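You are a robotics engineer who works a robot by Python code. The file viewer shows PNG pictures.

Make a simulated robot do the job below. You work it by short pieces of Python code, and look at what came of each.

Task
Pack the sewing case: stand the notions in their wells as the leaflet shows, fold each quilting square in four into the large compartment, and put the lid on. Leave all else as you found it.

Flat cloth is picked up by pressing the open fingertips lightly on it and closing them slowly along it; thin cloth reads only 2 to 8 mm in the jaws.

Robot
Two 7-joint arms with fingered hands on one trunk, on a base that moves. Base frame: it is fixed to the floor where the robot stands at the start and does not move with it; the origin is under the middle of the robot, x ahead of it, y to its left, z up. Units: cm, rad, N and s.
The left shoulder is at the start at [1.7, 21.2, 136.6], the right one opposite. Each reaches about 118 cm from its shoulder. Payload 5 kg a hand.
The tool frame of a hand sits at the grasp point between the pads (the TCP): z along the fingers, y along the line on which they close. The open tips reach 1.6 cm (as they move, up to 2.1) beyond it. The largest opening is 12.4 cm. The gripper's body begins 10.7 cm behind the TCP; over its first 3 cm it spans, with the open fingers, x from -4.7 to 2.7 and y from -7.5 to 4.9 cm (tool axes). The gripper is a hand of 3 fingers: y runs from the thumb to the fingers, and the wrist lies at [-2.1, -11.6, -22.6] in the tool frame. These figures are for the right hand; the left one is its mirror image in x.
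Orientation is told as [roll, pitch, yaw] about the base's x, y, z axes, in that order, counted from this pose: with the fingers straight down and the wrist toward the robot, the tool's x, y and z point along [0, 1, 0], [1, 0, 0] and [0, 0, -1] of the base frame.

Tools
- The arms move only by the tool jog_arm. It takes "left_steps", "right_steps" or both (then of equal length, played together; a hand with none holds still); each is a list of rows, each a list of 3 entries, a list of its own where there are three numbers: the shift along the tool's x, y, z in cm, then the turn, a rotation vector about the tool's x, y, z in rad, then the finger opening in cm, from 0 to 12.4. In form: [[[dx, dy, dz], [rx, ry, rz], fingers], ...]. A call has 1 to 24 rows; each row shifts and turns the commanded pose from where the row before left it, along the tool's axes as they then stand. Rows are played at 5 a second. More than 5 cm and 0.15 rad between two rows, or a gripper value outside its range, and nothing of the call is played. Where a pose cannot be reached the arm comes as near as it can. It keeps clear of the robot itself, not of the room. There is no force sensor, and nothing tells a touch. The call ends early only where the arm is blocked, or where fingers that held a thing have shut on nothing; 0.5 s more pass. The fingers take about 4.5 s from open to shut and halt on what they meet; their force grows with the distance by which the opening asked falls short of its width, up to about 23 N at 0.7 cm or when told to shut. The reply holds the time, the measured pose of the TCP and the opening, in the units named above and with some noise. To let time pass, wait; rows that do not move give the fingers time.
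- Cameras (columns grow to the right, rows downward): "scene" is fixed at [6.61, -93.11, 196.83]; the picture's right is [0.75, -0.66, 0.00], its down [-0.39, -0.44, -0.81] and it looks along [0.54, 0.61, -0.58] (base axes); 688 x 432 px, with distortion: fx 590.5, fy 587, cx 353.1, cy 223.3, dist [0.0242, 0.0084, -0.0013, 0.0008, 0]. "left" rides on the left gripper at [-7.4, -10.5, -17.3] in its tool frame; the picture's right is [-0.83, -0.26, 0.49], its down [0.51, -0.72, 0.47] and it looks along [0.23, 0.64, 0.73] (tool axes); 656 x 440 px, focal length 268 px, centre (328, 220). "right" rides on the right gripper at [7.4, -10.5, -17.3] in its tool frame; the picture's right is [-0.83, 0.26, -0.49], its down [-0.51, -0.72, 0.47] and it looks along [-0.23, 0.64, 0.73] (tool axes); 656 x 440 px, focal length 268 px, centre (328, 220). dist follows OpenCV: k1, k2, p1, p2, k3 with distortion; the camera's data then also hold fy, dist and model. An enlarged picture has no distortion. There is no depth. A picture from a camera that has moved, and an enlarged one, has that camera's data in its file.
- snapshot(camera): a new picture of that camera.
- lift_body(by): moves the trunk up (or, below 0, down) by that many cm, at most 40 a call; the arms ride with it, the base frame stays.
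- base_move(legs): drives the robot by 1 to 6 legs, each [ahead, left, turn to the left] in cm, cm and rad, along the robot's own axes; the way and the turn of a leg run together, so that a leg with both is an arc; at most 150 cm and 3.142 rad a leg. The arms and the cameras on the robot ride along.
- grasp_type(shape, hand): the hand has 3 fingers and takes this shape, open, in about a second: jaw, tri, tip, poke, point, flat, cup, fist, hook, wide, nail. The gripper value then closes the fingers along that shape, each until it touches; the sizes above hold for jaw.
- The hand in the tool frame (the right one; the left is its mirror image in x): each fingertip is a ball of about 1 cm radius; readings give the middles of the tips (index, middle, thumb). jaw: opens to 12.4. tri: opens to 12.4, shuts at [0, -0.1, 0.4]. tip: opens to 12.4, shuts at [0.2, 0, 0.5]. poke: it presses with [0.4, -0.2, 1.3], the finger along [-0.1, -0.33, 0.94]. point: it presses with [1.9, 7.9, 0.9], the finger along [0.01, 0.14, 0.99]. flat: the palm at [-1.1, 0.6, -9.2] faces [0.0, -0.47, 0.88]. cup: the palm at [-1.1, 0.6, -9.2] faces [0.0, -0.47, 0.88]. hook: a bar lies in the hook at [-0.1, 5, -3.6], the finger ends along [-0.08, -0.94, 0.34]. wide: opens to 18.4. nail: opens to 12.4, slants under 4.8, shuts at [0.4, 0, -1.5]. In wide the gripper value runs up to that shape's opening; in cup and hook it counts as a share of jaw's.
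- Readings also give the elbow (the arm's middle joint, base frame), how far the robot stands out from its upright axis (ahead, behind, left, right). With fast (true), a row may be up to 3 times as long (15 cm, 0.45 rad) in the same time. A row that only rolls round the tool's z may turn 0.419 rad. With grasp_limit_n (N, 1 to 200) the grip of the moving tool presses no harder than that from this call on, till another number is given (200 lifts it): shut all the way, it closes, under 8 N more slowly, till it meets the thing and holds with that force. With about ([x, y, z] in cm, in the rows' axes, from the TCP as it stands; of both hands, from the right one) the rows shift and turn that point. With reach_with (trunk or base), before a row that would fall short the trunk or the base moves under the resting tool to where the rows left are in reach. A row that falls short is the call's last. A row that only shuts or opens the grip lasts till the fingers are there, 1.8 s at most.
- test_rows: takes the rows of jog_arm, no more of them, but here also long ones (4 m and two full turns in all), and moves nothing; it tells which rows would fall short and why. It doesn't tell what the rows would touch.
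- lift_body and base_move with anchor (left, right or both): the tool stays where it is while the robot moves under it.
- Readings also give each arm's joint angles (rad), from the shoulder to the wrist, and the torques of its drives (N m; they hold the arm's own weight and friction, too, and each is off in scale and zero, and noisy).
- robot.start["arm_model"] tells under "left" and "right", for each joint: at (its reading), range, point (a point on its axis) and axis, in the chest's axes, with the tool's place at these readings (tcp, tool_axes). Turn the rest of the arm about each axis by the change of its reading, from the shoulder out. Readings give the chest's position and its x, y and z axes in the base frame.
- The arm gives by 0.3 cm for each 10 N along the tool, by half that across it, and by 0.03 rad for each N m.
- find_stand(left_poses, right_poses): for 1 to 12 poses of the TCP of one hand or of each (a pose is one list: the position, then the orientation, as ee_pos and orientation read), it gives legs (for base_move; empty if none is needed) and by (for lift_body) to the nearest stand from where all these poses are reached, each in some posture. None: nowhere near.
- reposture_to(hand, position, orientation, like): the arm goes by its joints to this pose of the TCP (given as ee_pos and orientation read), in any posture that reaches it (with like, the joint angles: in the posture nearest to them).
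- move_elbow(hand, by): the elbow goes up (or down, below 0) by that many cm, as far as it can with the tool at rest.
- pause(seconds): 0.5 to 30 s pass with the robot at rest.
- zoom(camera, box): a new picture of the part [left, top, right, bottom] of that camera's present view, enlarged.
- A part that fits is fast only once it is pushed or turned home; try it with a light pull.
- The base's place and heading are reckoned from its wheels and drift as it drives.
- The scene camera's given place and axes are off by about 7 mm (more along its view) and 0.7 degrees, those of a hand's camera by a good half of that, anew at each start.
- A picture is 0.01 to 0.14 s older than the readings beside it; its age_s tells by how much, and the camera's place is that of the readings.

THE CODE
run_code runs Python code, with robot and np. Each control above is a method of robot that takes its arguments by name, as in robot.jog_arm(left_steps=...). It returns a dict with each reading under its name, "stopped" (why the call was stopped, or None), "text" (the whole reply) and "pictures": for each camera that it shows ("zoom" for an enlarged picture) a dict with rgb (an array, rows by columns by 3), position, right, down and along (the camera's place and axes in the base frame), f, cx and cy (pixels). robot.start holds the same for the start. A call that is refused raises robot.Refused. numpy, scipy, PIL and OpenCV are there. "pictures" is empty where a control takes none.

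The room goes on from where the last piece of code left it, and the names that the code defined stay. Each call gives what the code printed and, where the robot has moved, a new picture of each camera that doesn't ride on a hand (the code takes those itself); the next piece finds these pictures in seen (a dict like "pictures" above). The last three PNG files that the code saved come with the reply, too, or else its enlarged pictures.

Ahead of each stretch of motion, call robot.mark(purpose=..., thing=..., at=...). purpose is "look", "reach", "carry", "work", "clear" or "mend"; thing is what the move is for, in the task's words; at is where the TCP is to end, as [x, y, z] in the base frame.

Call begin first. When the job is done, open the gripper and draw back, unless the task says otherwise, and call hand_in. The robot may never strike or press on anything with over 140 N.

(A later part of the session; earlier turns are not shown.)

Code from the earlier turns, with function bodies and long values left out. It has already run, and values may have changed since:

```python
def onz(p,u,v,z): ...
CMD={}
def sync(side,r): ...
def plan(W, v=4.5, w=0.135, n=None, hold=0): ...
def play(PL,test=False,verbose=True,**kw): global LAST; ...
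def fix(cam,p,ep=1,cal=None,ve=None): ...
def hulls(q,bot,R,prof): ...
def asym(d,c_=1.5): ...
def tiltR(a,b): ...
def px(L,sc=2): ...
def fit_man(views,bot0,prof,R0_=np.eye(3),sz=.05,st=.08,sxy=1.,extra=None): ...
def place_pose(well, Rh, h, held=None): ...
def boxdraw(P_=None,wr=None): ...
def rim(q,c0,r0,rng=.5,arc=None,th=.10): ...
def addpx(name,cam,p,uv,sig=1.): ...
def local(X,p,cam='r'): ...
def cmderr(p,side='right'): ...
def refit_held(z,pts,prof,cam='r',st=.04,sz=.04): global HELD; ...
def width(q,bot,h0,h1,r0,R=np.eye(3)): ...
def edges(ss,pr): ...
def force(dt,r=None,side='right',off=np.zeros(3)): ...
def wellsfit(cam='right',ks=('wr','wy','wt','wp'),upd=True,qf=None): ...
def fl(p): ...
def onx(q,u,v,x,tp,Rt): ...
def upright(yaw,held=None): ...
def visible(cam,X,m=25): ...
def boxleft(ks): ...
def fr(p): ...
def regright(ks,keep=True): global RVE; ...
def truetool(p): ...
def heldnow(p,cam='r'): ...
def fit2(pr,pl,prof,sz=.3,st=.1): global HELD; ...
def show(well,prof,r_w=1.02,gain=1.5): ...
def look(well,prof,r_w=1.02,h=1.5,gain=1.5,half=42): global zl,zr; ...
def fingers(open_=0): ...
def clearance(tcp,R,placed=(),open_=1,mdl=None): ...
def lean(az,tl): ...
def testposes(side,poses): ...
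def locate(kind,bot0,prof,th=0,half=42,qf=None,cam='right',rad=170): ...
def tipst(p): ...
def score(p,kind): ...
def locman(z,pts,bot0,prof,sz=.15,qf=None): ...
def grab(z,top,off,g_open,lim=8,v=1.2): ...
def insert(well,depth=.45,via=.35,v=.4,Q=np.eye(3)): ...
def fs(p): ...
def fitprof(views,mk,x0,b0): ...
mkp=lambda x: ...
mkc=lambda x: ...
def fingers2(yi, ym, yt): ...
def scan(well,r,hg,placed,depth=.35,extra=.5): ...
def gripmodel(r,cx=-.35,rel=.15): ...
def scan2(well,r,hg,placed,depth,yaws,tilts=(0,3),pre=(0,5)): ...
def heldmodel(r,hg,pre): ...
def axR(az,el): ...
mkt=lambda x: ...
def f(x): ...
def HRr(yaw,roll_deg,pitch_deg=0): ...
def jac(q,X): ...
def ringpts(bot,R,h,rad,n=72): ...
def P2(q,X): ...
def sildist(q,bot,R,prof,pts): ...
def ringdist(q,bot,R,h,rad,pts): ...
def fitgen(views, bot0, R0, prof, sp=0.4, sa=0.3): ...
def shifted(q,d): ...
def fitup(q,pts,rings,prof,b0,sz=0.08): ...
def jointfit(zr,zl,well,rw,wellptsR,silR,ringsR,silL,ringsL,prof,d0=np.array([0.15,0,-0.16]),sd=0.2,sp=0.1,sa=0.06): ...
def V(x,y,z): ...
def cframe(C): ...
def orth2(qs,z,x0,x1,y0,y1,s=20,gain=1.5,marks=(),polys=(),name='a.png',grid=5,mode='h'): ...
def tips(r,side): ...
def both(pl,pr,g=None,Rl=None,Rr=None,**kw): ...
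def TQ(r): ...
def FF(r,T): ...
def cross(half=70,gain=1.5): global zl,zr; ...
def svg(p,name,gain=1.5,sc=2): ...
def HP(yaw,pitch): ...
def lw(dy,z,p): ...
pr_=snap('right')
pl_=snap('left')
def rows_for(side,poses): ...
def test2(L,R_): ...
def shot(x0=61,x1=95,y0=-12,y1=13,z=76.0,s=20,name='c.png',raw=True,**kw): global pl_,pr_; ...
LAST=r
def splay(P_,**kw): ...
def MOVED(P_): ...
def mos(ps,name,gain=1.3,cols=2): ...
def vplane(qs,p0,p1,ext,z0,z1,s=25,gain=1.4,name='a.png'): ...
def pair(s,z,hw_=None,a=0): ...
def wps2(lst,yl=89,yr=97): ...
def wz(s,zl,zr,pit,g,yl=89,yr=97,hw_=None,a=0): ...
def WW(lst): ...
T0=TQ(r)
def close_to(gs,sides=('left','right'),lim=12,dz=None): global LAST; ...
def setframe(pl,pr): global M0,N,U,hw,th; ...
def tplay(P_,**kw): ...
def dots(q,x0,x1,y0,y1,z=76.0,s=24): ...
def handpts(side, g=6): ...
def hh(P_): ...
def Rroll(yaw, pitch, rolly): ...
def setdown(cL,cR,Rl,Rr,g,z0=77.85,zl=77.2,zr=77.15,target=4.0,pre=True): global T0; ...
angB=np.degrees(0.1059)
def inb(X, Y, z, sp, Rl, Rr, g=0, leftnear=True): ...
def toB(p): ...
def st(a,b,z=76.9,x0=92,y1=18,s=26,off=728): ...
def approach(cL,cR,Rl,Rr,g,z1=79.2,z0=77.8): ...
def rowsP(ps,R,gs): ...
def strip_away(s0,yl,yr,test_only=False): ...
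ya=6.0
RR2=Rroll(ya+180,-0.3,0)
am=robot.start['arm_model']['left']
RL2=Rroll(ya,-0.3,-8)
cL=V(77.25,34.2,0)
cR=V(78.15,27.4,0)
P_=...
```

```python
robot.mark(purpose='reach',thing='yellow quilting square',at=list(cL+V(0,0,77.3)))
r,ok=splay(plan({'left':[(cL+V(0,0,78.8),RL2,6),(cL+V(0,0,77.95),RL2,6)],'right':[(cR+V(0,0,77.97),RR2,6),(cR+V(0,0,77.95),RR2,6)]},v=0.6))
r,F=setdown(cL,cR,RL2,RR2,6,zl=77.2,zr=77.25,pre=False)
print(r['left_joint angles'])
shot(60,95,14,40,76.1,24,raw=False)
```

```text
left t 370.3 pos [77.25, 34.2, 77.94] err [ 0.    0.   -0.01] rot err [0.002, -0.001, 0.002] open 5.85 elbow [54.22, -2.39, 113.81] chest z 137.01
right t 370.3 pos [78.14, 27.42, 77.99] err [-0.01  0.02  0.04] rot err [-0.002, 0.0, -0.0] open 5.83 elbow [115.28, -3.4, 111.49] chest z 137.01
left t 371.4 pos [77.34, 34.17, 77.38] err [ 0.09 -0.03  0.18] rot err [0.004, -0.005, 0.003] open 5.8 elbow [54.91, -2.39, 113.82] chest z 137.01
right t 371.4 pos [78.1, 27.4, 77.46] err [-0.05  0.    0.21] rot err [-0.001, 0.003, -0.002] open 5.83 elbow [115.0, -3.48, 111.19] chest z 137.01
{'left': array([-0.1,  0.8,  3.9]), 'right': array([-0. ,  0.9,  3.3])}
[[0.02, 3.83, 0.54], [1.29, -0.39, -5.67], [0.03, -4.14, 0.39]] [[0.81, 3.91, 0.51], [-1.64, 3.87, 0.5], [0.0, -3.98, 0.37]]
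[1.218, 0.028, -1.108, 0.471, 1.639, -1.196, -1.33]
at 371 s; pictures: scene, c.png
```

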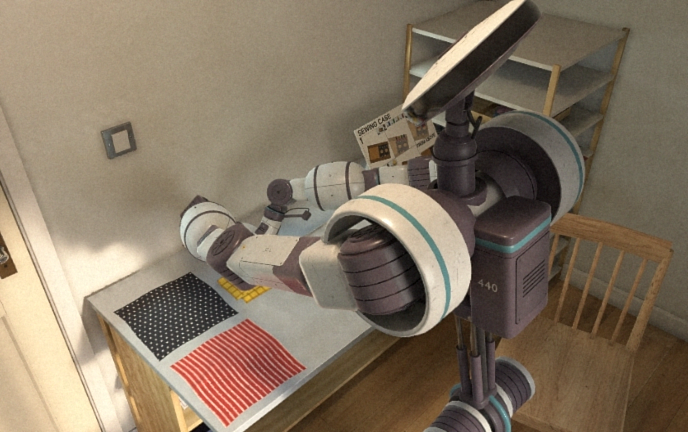

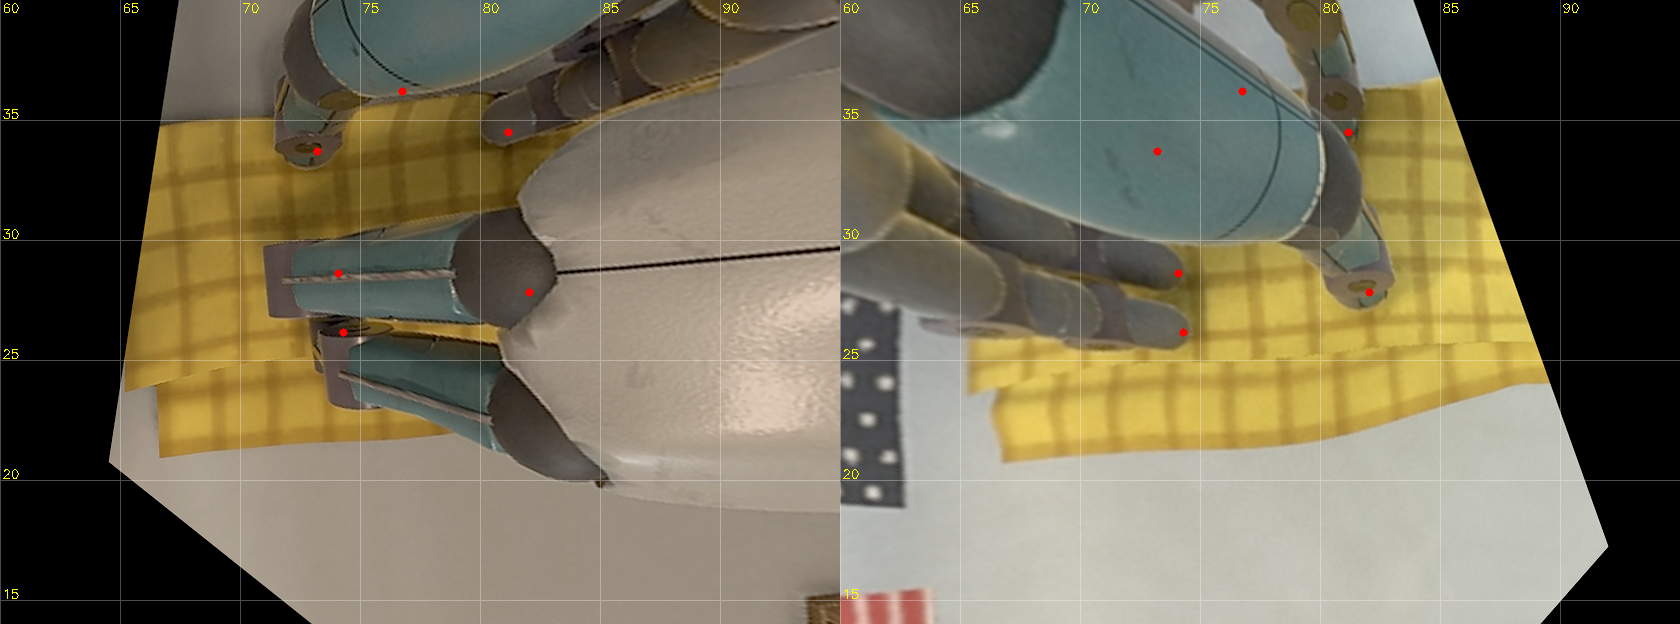

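```python
print(LAST['t'],LAST['left_ee_pos'],LAST['right_ee_pos'],CMD['left'][0],CMD['right'][0],CMD['left'][2],CMD['right'][2])
robot.mark(purpose='work',thing='yellow quilting square',at=list(cL+V(0,0,77.2)))
gs=[5.67,5.34,5.0,4.67,4.34,4.0]
r=close_to(gs,dz={'left':[0.06,0,0,0,0,0],'right':[0.1,0,0,0,0,0]}); print(FF(r,T0))
if r['stopped']:
    for s_ in ('left','right'): sync(s_,r)
shot(60,95,14,40,76.1,24)
```

```text
371.4 [77.34, 34.17, 77.38] [78.1, 27.4, 77.46] [77.25 34.2  77.2 ] [78.15 27.4  77.25] 6.0 6.0
left t 374.4 open 3.02 [[-0.2, 2.07, 0.43], [1.24, -0.43, -6.69], [-0.06, -2.17, 0.31]] [77.27, 34.2, 77.29] None
right t 374.4 open 3.4 [[0.77, 2.49, 0.35], [-1.62, 2.53, 0.37], [0.04, -2.04, 0.09]] [78.11, 27.41, 77.33] None
{'left': array([-0.2,  0. ,  2.1]), 'right': array([-1.2,  0.1,  1.8])}
at 375 s; pictures: scene, a.png, b.png, c.png
```

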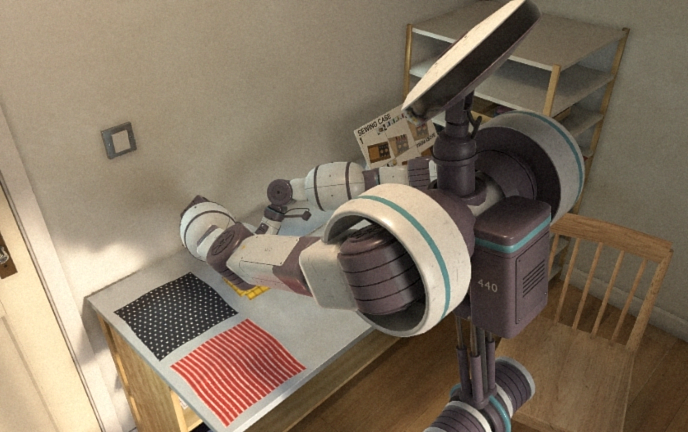

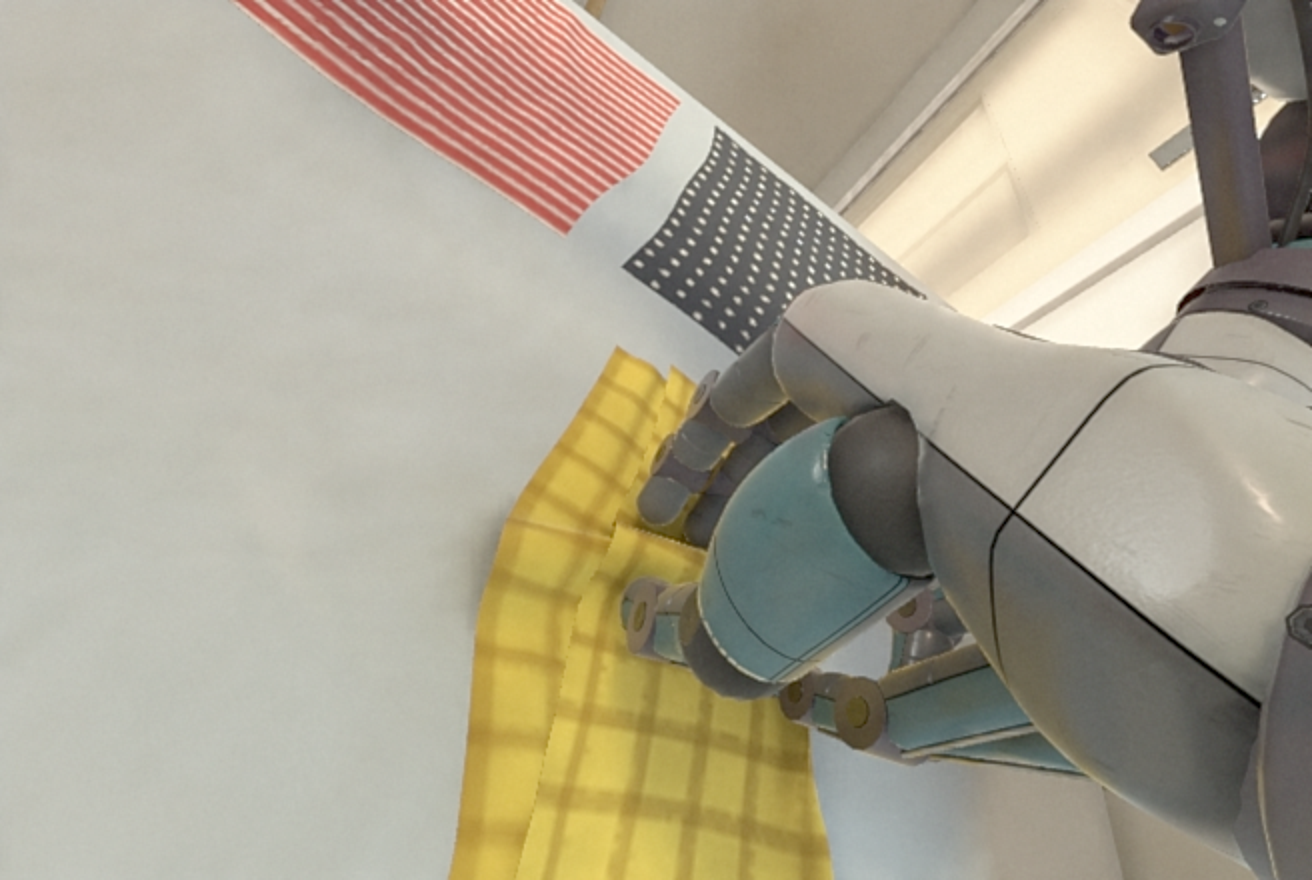

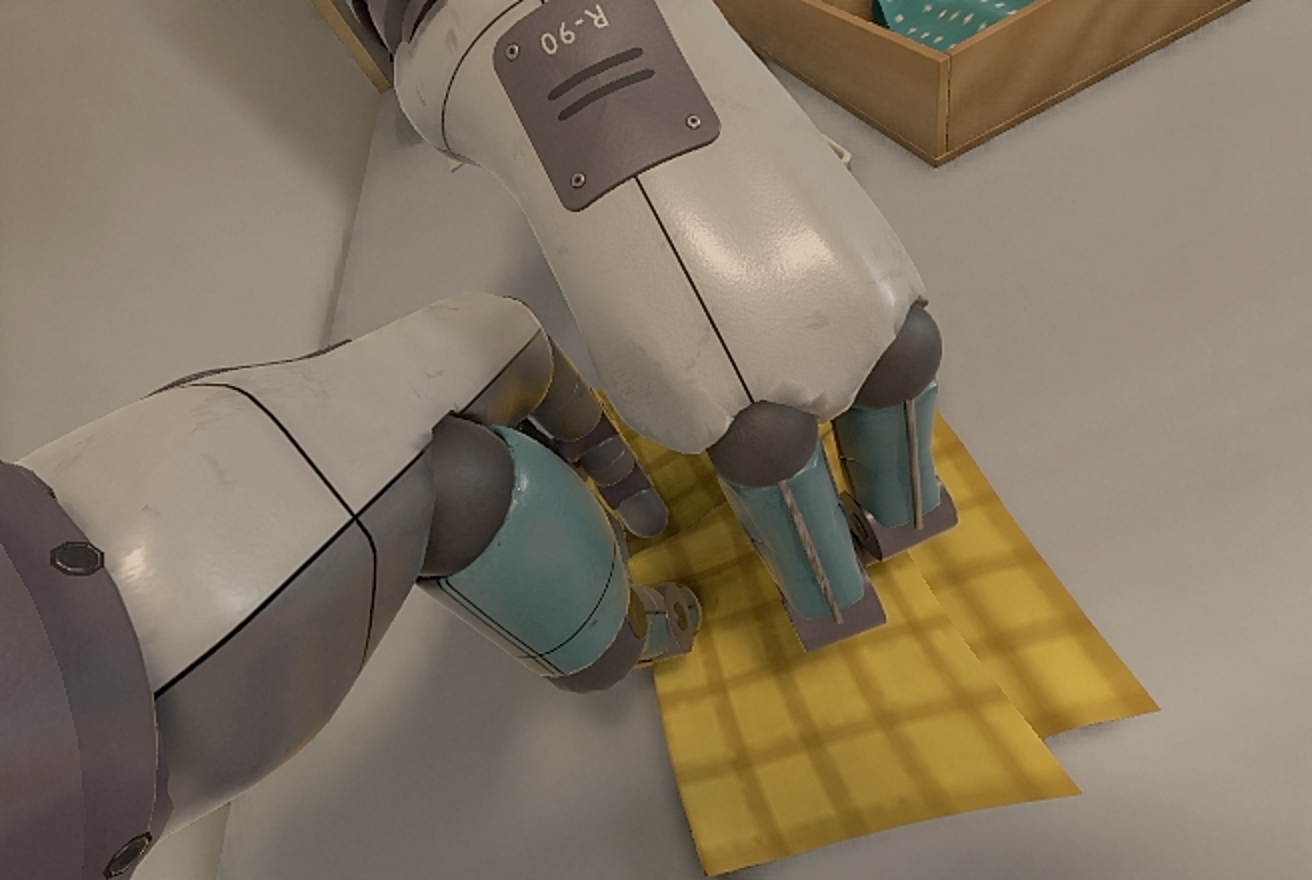

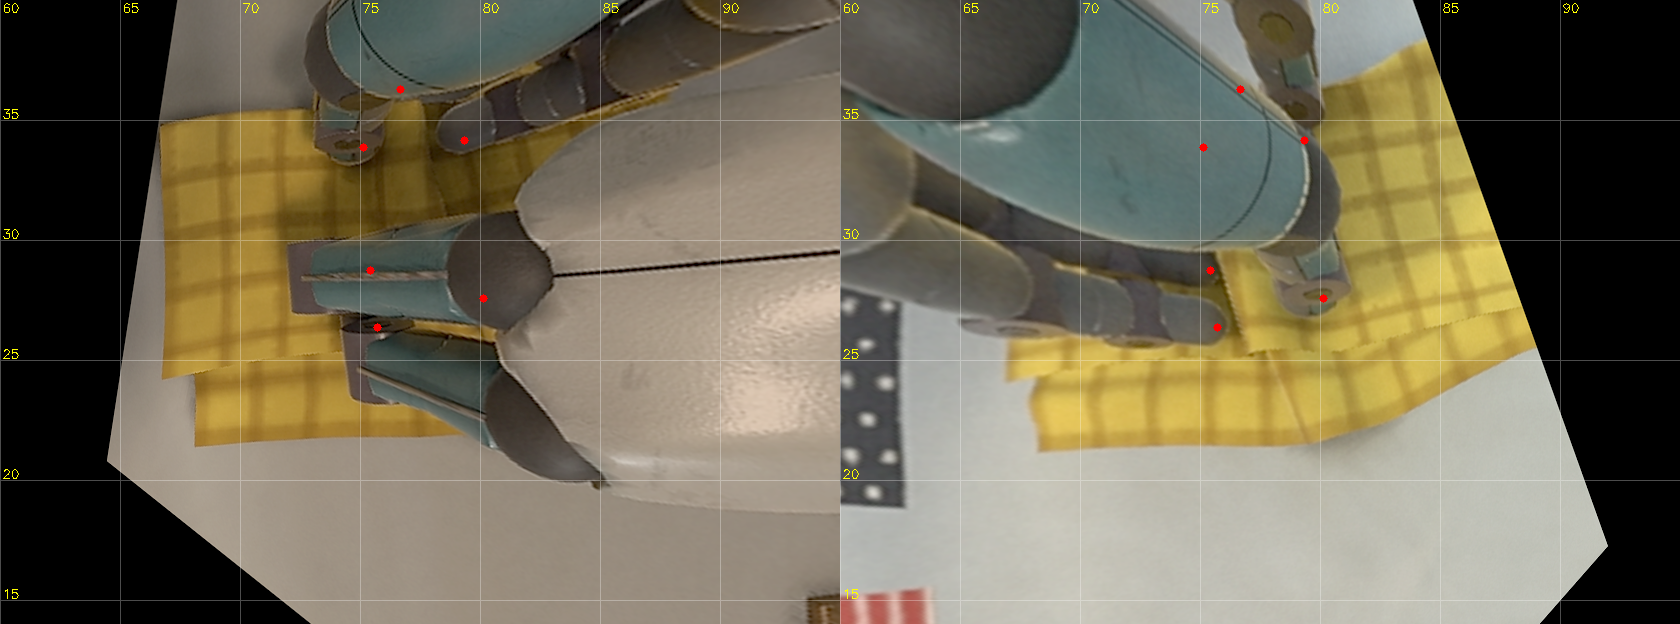

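```python
robot.mark(purpose='work',thing='yellow quilting square',at=list(cL+V(0,0,77.1)))
RRb=Rroll(ya+180,1.8,0); ux=V(np.cos(np.radians(ya)),np.sin(np.radians(ya)),0)
gl=[3.7,3.7,3.4,3.1,2.8,2.5]; gr=[3.7,3.7,3.4,3.1,2.8,2.5]
P_={'left':rowsP([cL+V(0,0,z) for z in [77.1,77.08,77.06,77.04,77.02,77.0]],RL2,gl),
    'right':rowsP([cR-ux*d+V(0,0,z) for d,z in zip([0,0,0.15,0.3,0.45,0.6],[77.1,77.08,77.06,77.04,77.02,77.0])],RRb,gr)}
r,ok=splay(P_); print(FF(r,T0)); print(r['left_fingertips'],r['right_fingertips'])
shot(60,95,14,40,76.1,24)
```

```text
left t 376.5 pos [77.3, 34.16, 77.17] err [ 0.05 -0.04  0.17] rot err [0.004, -0.002, 0.003] open 1.98 elbow [54.91, -2.39, 113.82] chest z 136.98
right t 376.5 pos [77.57, 27.31, 77.19] err [ 0.02 -0.03  0.19] rot err [0.002, -0.003, -0.0] open 2.5 elbow [114.9, -3.79, 110.7] chest z 136.98
{'left': array([-0.1,  0. ,  3.4]), 'right': array([ 0. , -0.1,  2.1])}
[[-0.31, 1.28, 0.27], [1.26, -0.38, -6.58], [-0.15, -1.28, 0.12]] [[0.8, 1.52, 0.2], [-1.49, 2.01, 0.27], [0.09, -1.1, 0.03]]
at 377 s; pictures: scene, a.png, b.png, c.png
```

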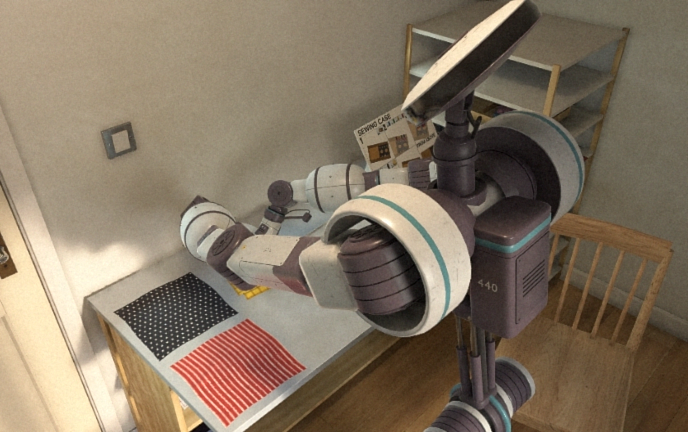

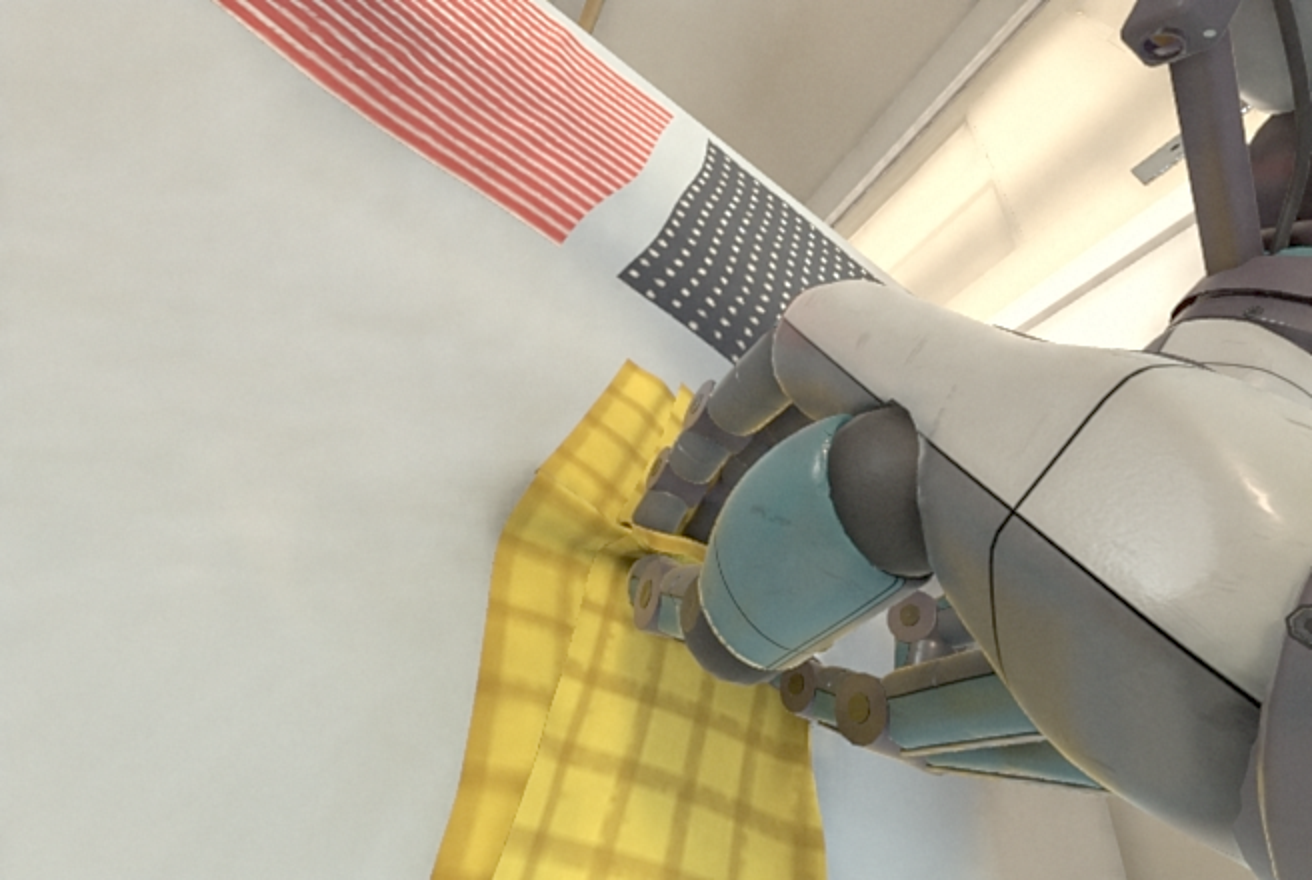

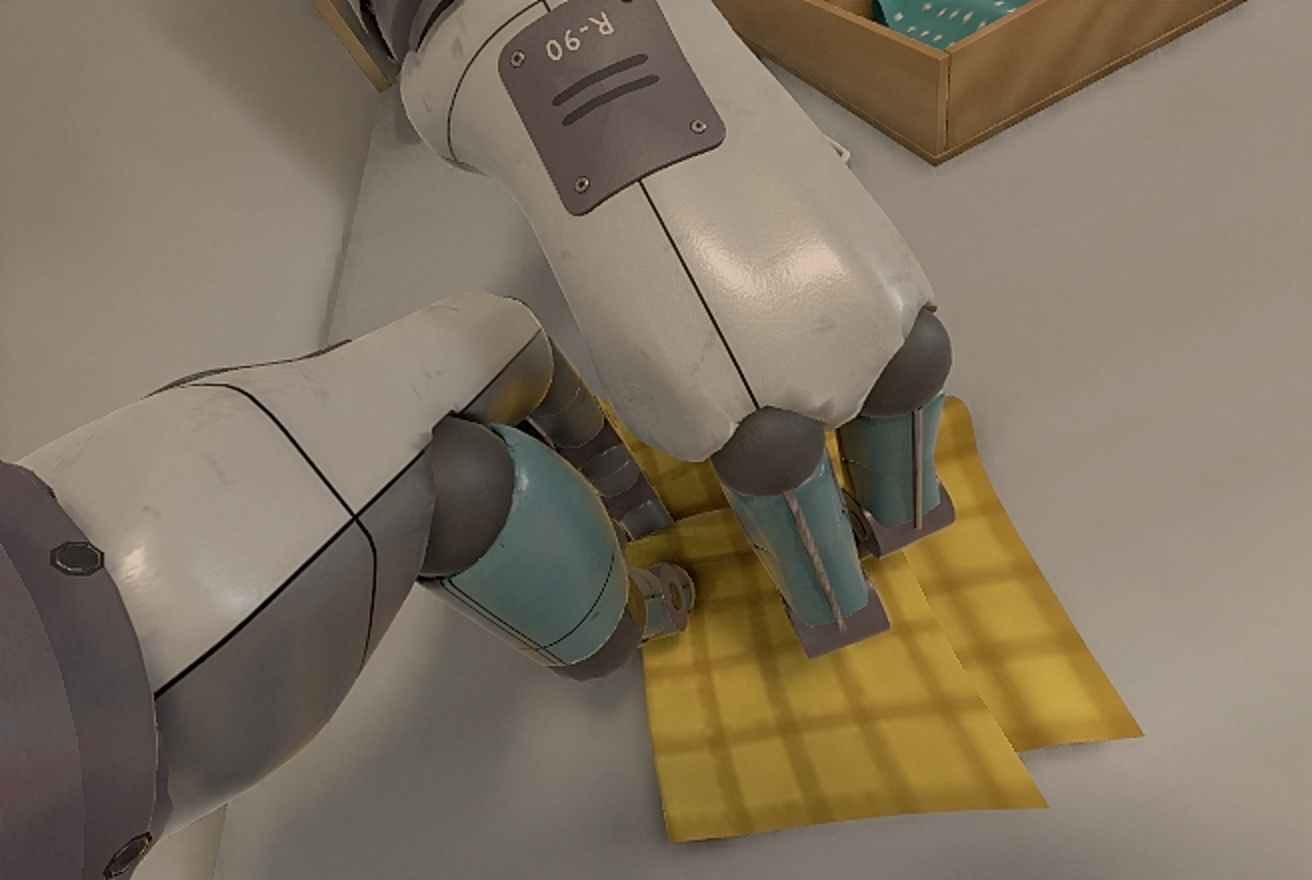

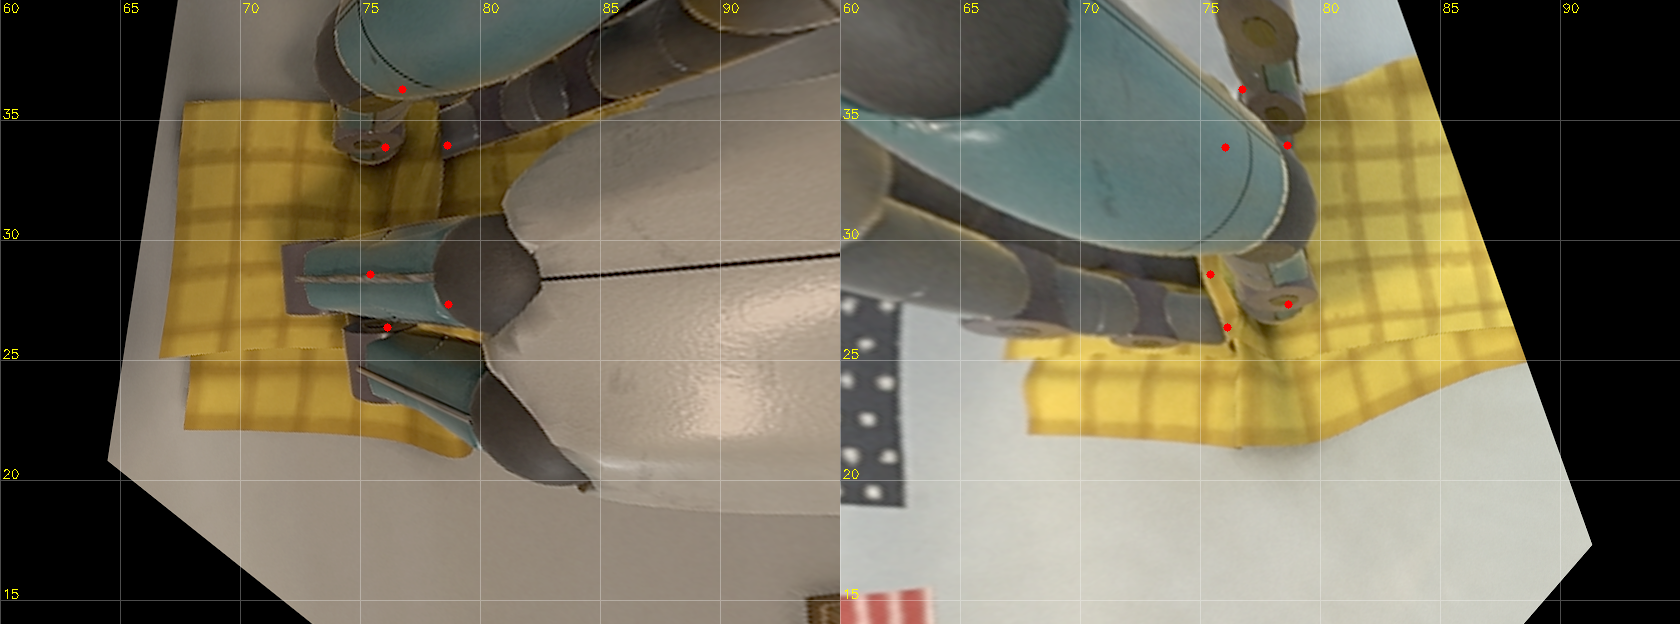

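```python
robot.mark(purpose='work',thing='yellow quilting square',at=list(cL+V(0,0,81.5)))
r=close_to([2.1,1.7,1.3,0,0]); print(FF(r,T0))
if r['stopped']:
    for s_ in ('left','right'): sync(s_,r); CMD[s_][2]=0
cR=CMD['right'][0]*V(1,1,0)
r,ok=splay(plan({'left':[(cL+V(0,0,81.5),RL2,0)],'right':[(cR+V(0,0,81.5),RR2,0)]},v=1.0))
shot(60,95,14,40,76.0,24)
```

```text
left t 378.7 open 1.1 [[-0.33, 1.08, 0.28], [1.17, -0.34, -6.97], [-0.06, -1.14, 0.21]] [77.28, 34.14, 77.22] None
right t 378.7 open 1.05 [[0.76, 1.19, 0.38], [-1.53, 1.44, 0.25], [-0.01, -0.79, 0.11]] [77.51, 27.27, 77.33] None
{'left': array([-1. , -0.5,  3.5]), 'right': array([-1. , -0.5,  3.3])}
left t 380.7 pos [77.26, 34.22, 81.54] err [0.01 0.02 0.04] rot err [0.002, -0.001, 0.003] open 1.1 elbow [51.1, -2.29, 114.59] chest z 137.02
right t 380.7 pos [77.57, 27.37, 81.58] err [0.02 0.03 0.08] rot err [-0.0, 0.003, -0.0] open 0.7 elbow [116.31, -2.89, 113.1] chest z 137.02
at 381 s; pictures: scene, a.png, b.png, c.png
```

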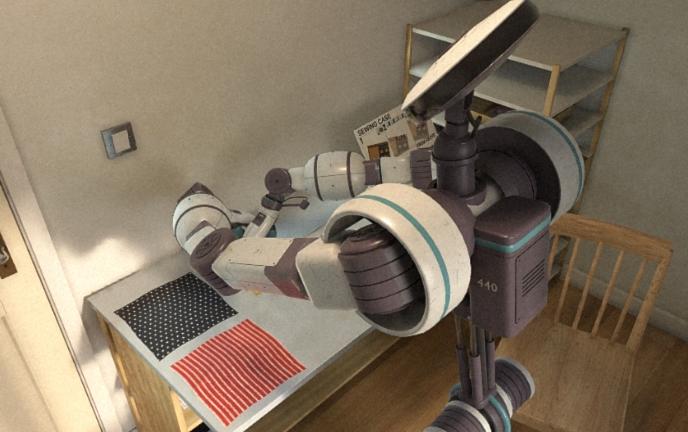

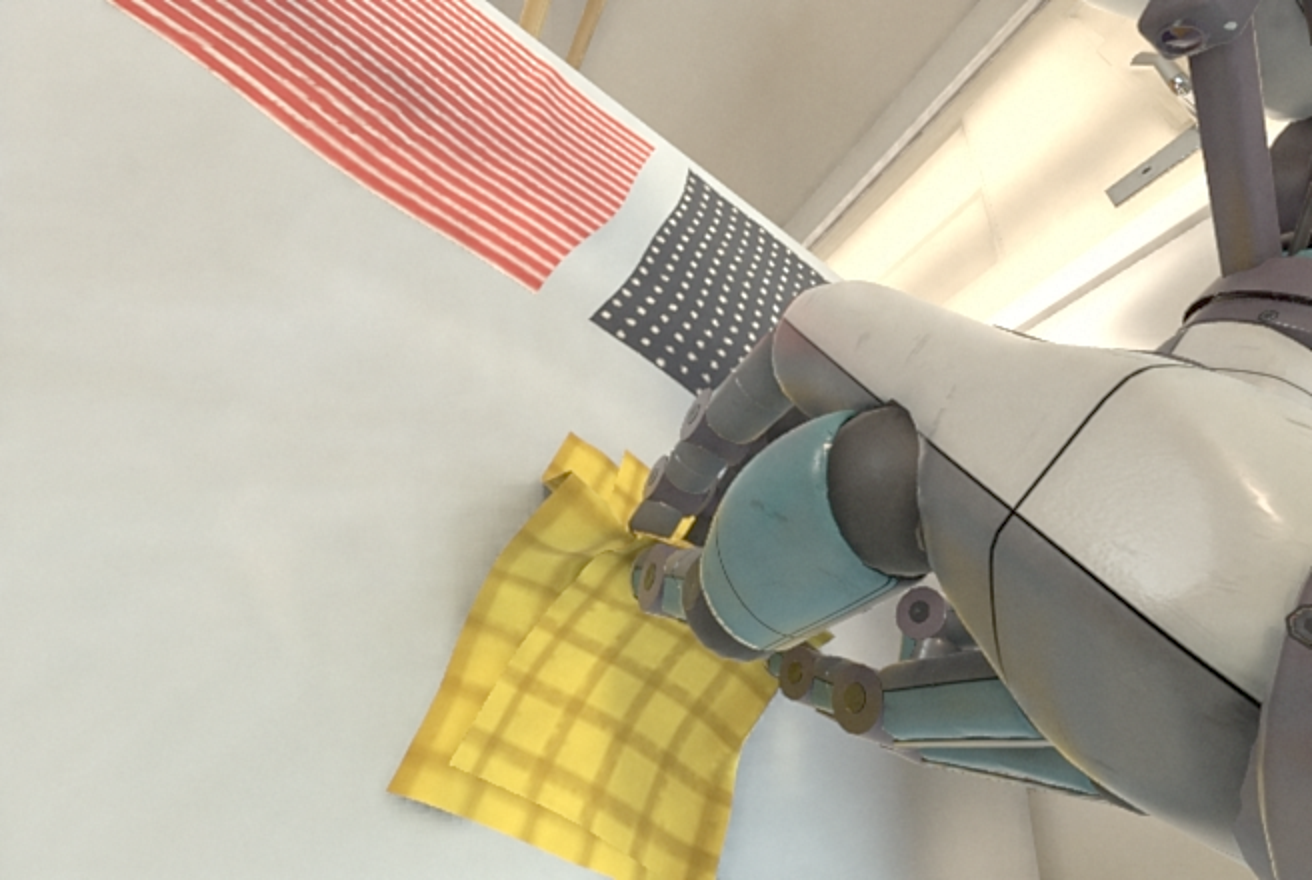

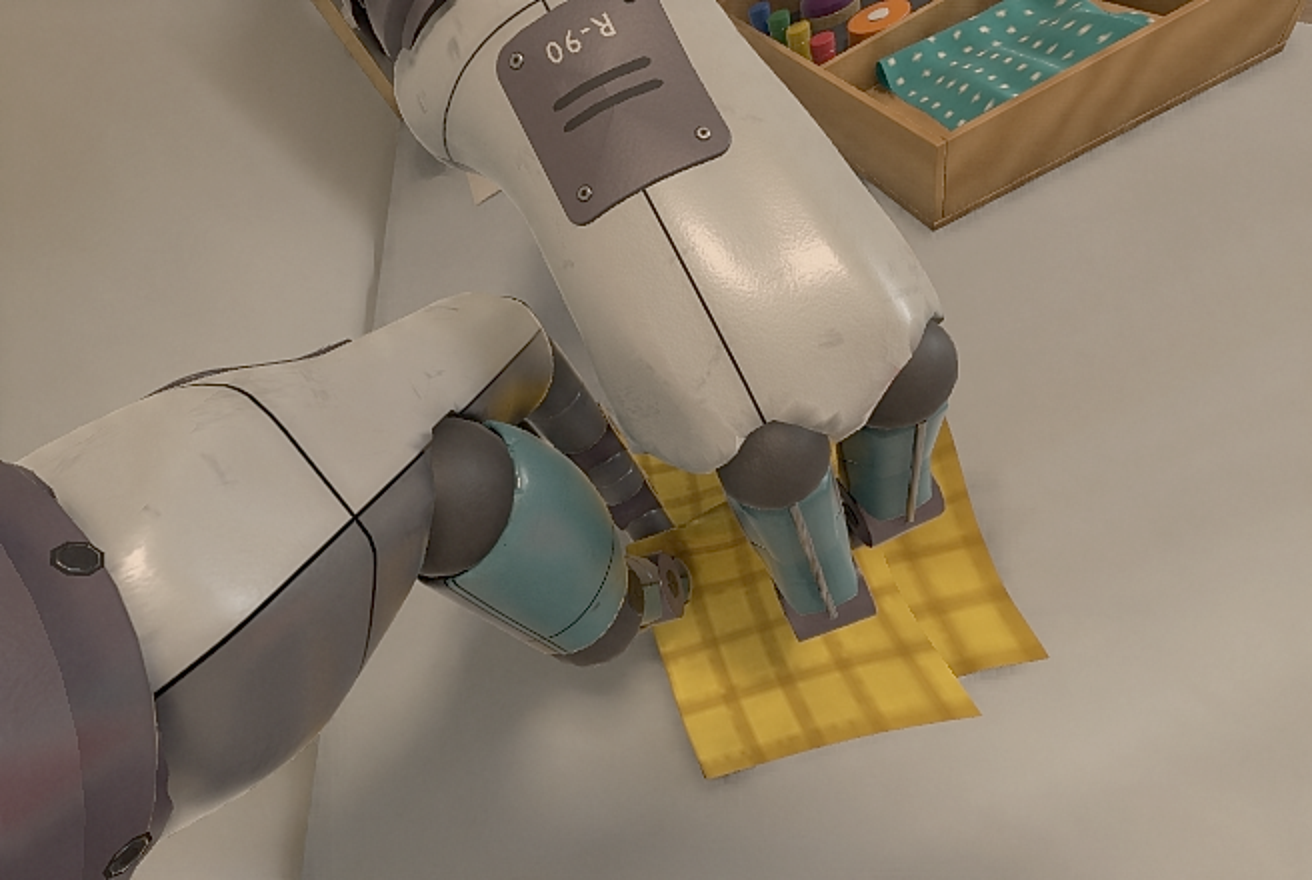

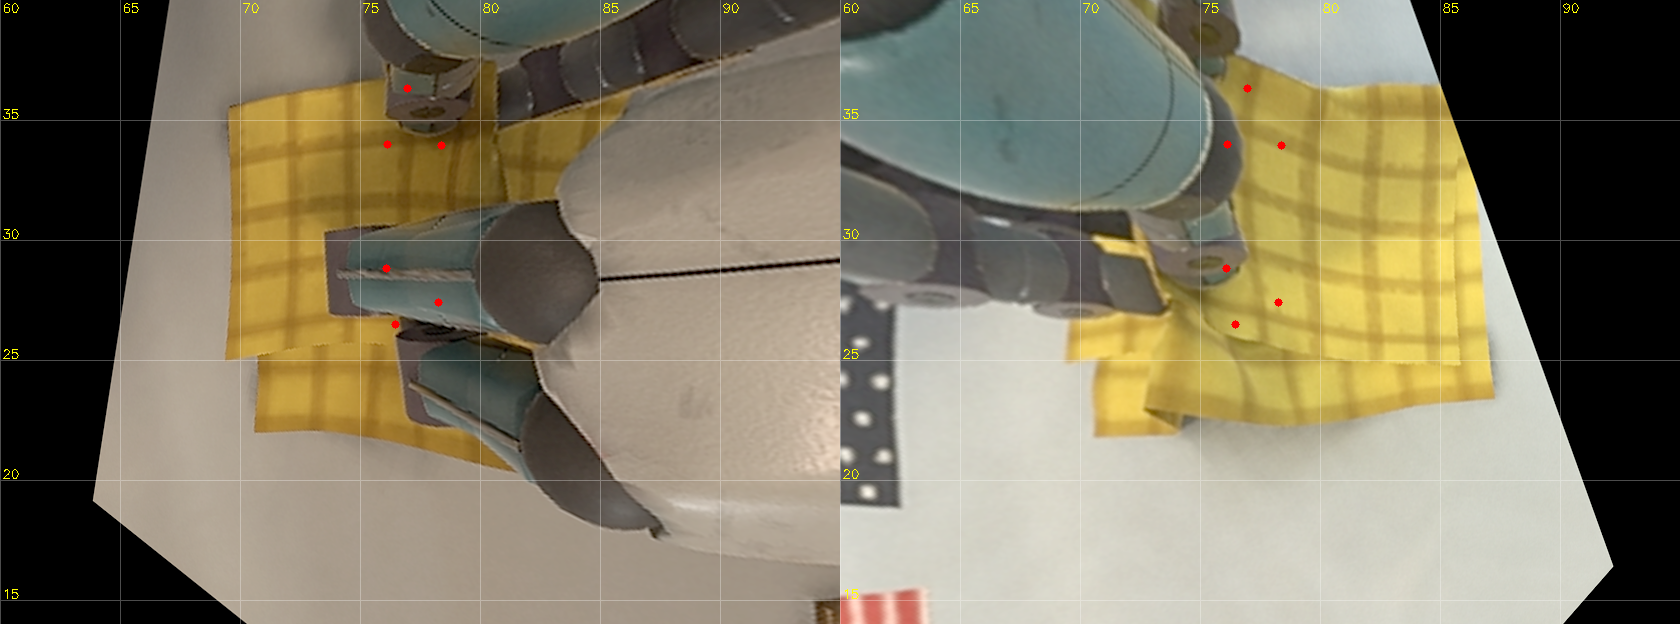

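```python
sp=float(np.linalg.norm((cL-cR)[:2])); print(sp)
RL3=Rroll(angB+1,0,-8); RR3=Rroll(angB+181,0,0)
Y0=9.8
def inb2(X,z,g=0): return inb(X,Y0,z,sp,RL3,RR3,g,leftnear=False)
W=WW([((cL+V(1.5,-2,89),RL2,0),(cR+V(1.5,-2,89),RR2,0)),((cL+V(8,-10,96),RL3,0),(cR+V(8.2,-10,96),RR3,0)),inb2(0.5,96.2),inb2(6.2,95.5)])
robot.mark(purpose='carry',thing='yellow quilting square',at=list(W['left'][-1][0]))
P_=plan(W,v=[2.0,2.6,2.8,1.8]); print(hh(P_))
r,ok=tplay(P_)
shot(88,122,-10,22,77,24)
```

```text
6.8694154491678825
[1.2, 1.2, 1.2, 1.2, 1.2, 1.2, 1.2, 1.2, 1.2, 1.2, 1.2, 1.2, 1.2, 1.1, 1.1, 1.1, 1.1, 1.1, 1.1, 1.1]
left t 385.5 pos [101.06, 10.38, 95.49] err [-0.06 -0.09 -0.01] rot err [0.002, 0.0, -0.003] open 1.1 elbow [48.5, -3.4, 113.39] chest z 137.02
right t 385.5 pos [101.76, 3.65, 95.54] err [-0.08  0.01  0.04] rot err [0.002, 0.002, 0.0] open 0.7 elbow [142.91, -24.3, 127.22] chest z 137.02
at 386 s; pictures: scene, a.png, b.png, c.png
```

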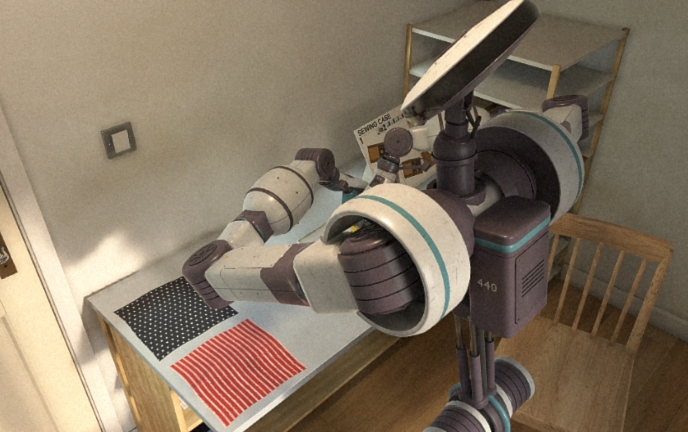

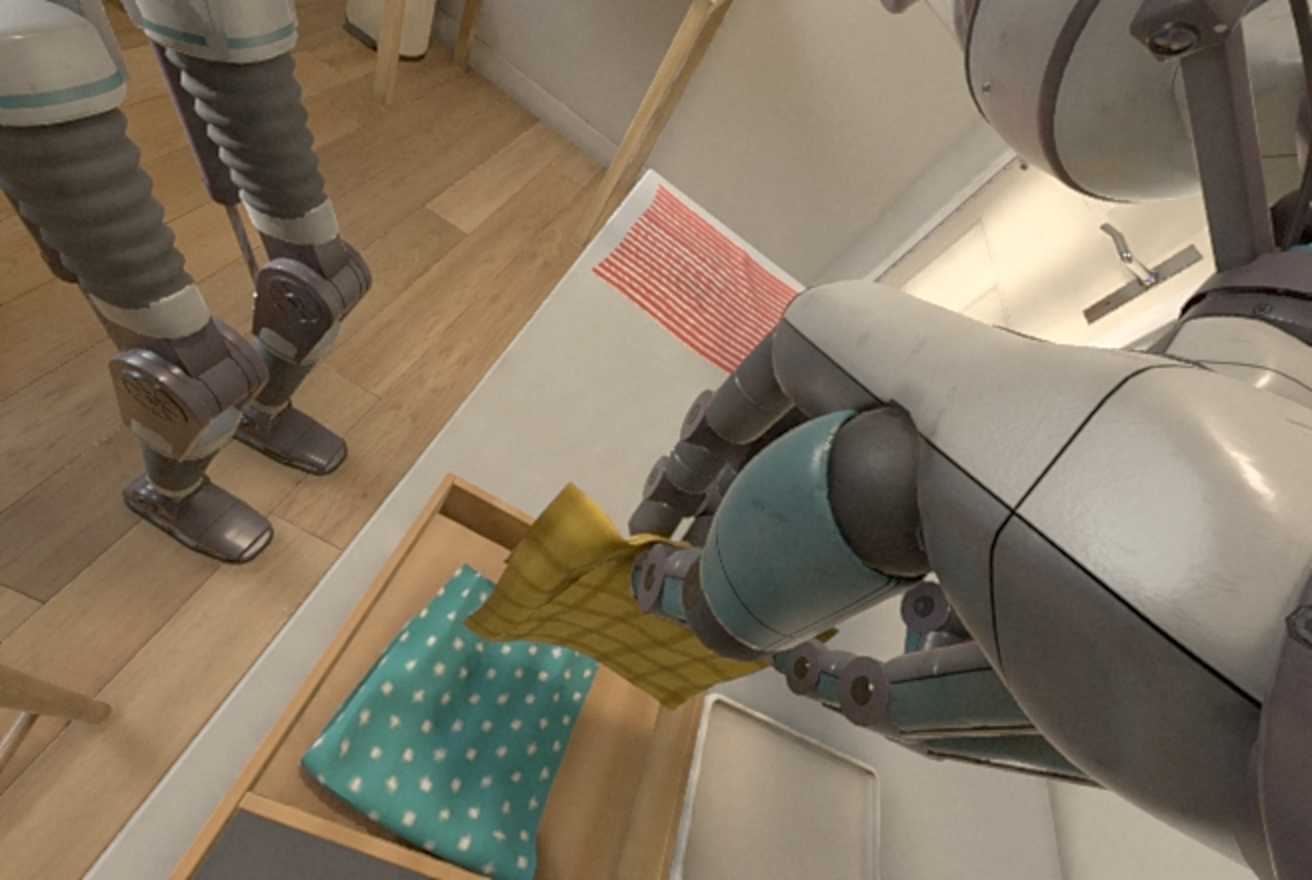

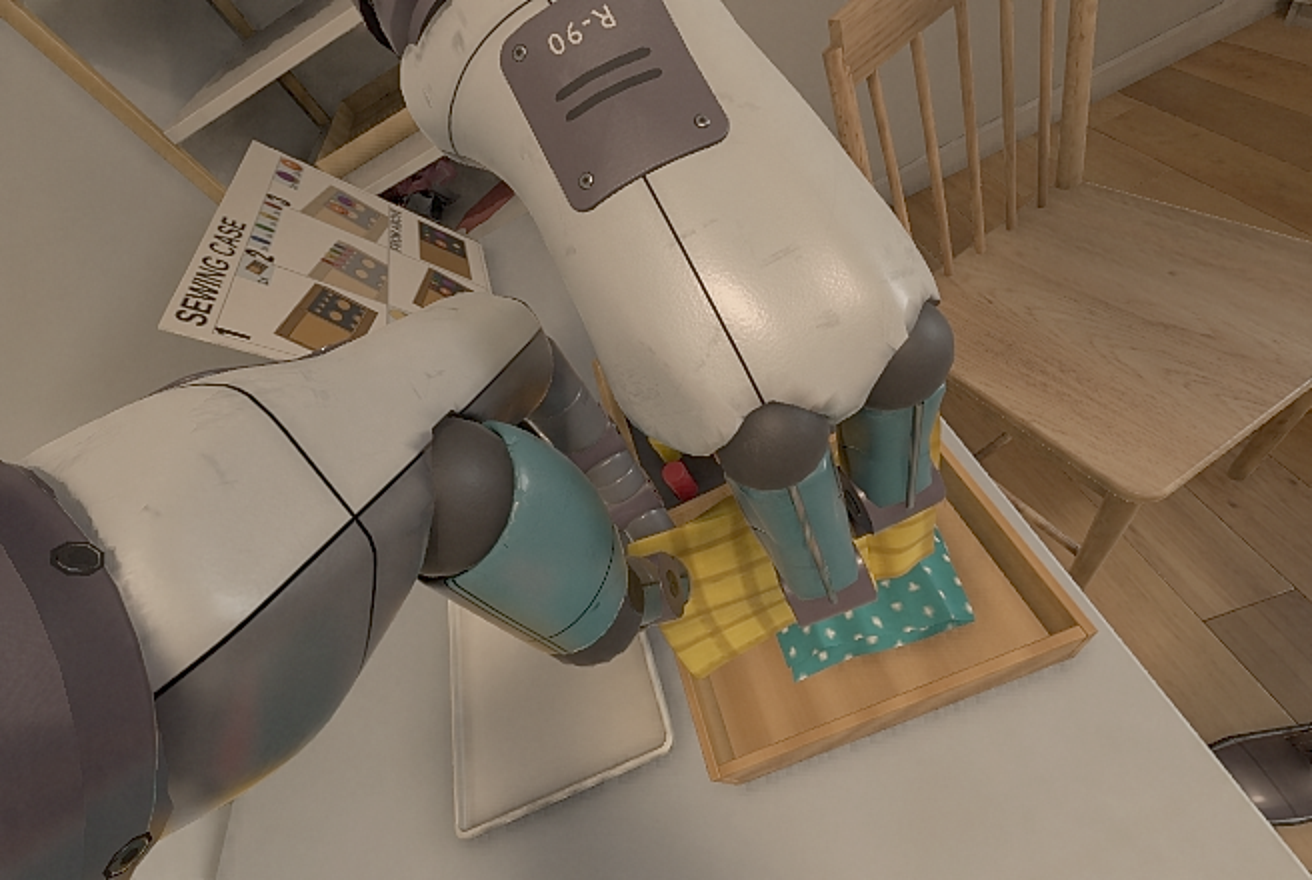

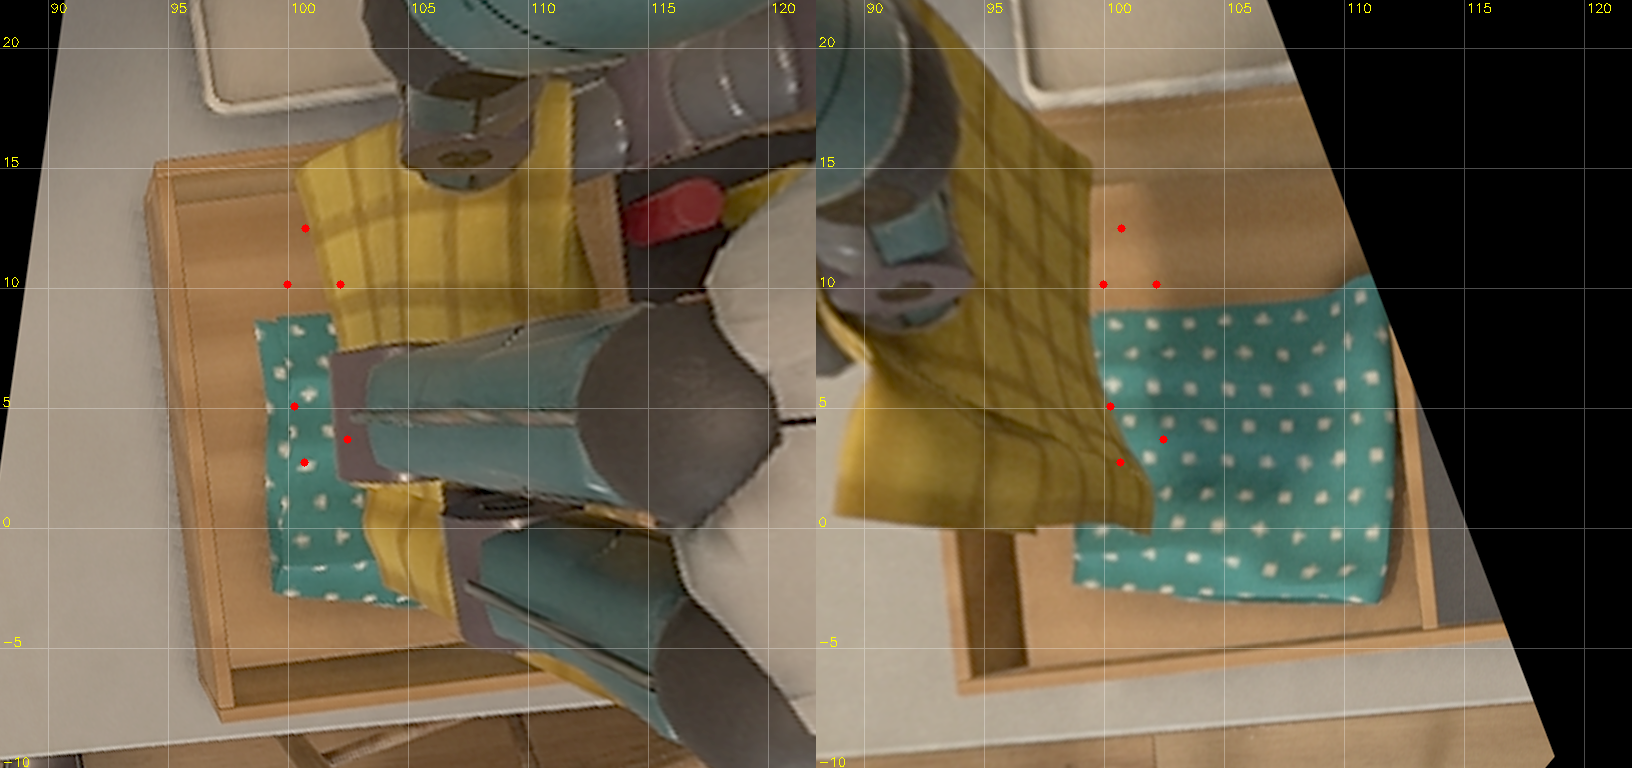

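```python
ql,qr=fix('l',pl_),fix('r',pr_)
print('right half',[toB(onz(qr,u/2,v/2,83)) for u,v in [(463,622),(672,710)]],'left half',[toB(onz(ql,u/2,v/2,84.5)) for u,v in [(700,678)]])
W=WW([inb2(6.3,93.2),inb2(5.5,91.4),inb2(0.8,89.9),inb2(0.6,89.1),inb2(4.0,86.7),inb2(10.6,81.6),inb2(13.0,80.5)])
robot.mark(purpose='carry',thing='yellow quilting square',at=list(W['left'][-1][0]))
P_=plan(W,v=[1.4,1.4,1.4,0.7,1.3,1.6,1.1]); print(len(P_['left'][0]))
r,ok=tplay(P_)
shot(92,120,-9,18,77.2,26)
```

```text
right half [array([ 7.6,  5.4, 83. ]), array([ 7. , 18.4, 83. ])] left half [array([ 3.7, 19. , 84.5])]
20
left t 390.3 pos [107.93, 11.08, 80.51] err [ 0.05 -0.11  0.01] rot err [0.004, -0.002, -0.001] open 1.1 elbow [57.09, -6.3, 107.7] chest z 137.01
right t 390.3 pos [108.66, 4.4, 80.57] err [0.05 0.04 0.07] rot err [0.004, 0.0, -0.002] open 0.7 elbow [142.0, -25.0, 123.01] chest z 137.01
at 390 s; pictures: scene, a.png, b.png, c.png
```

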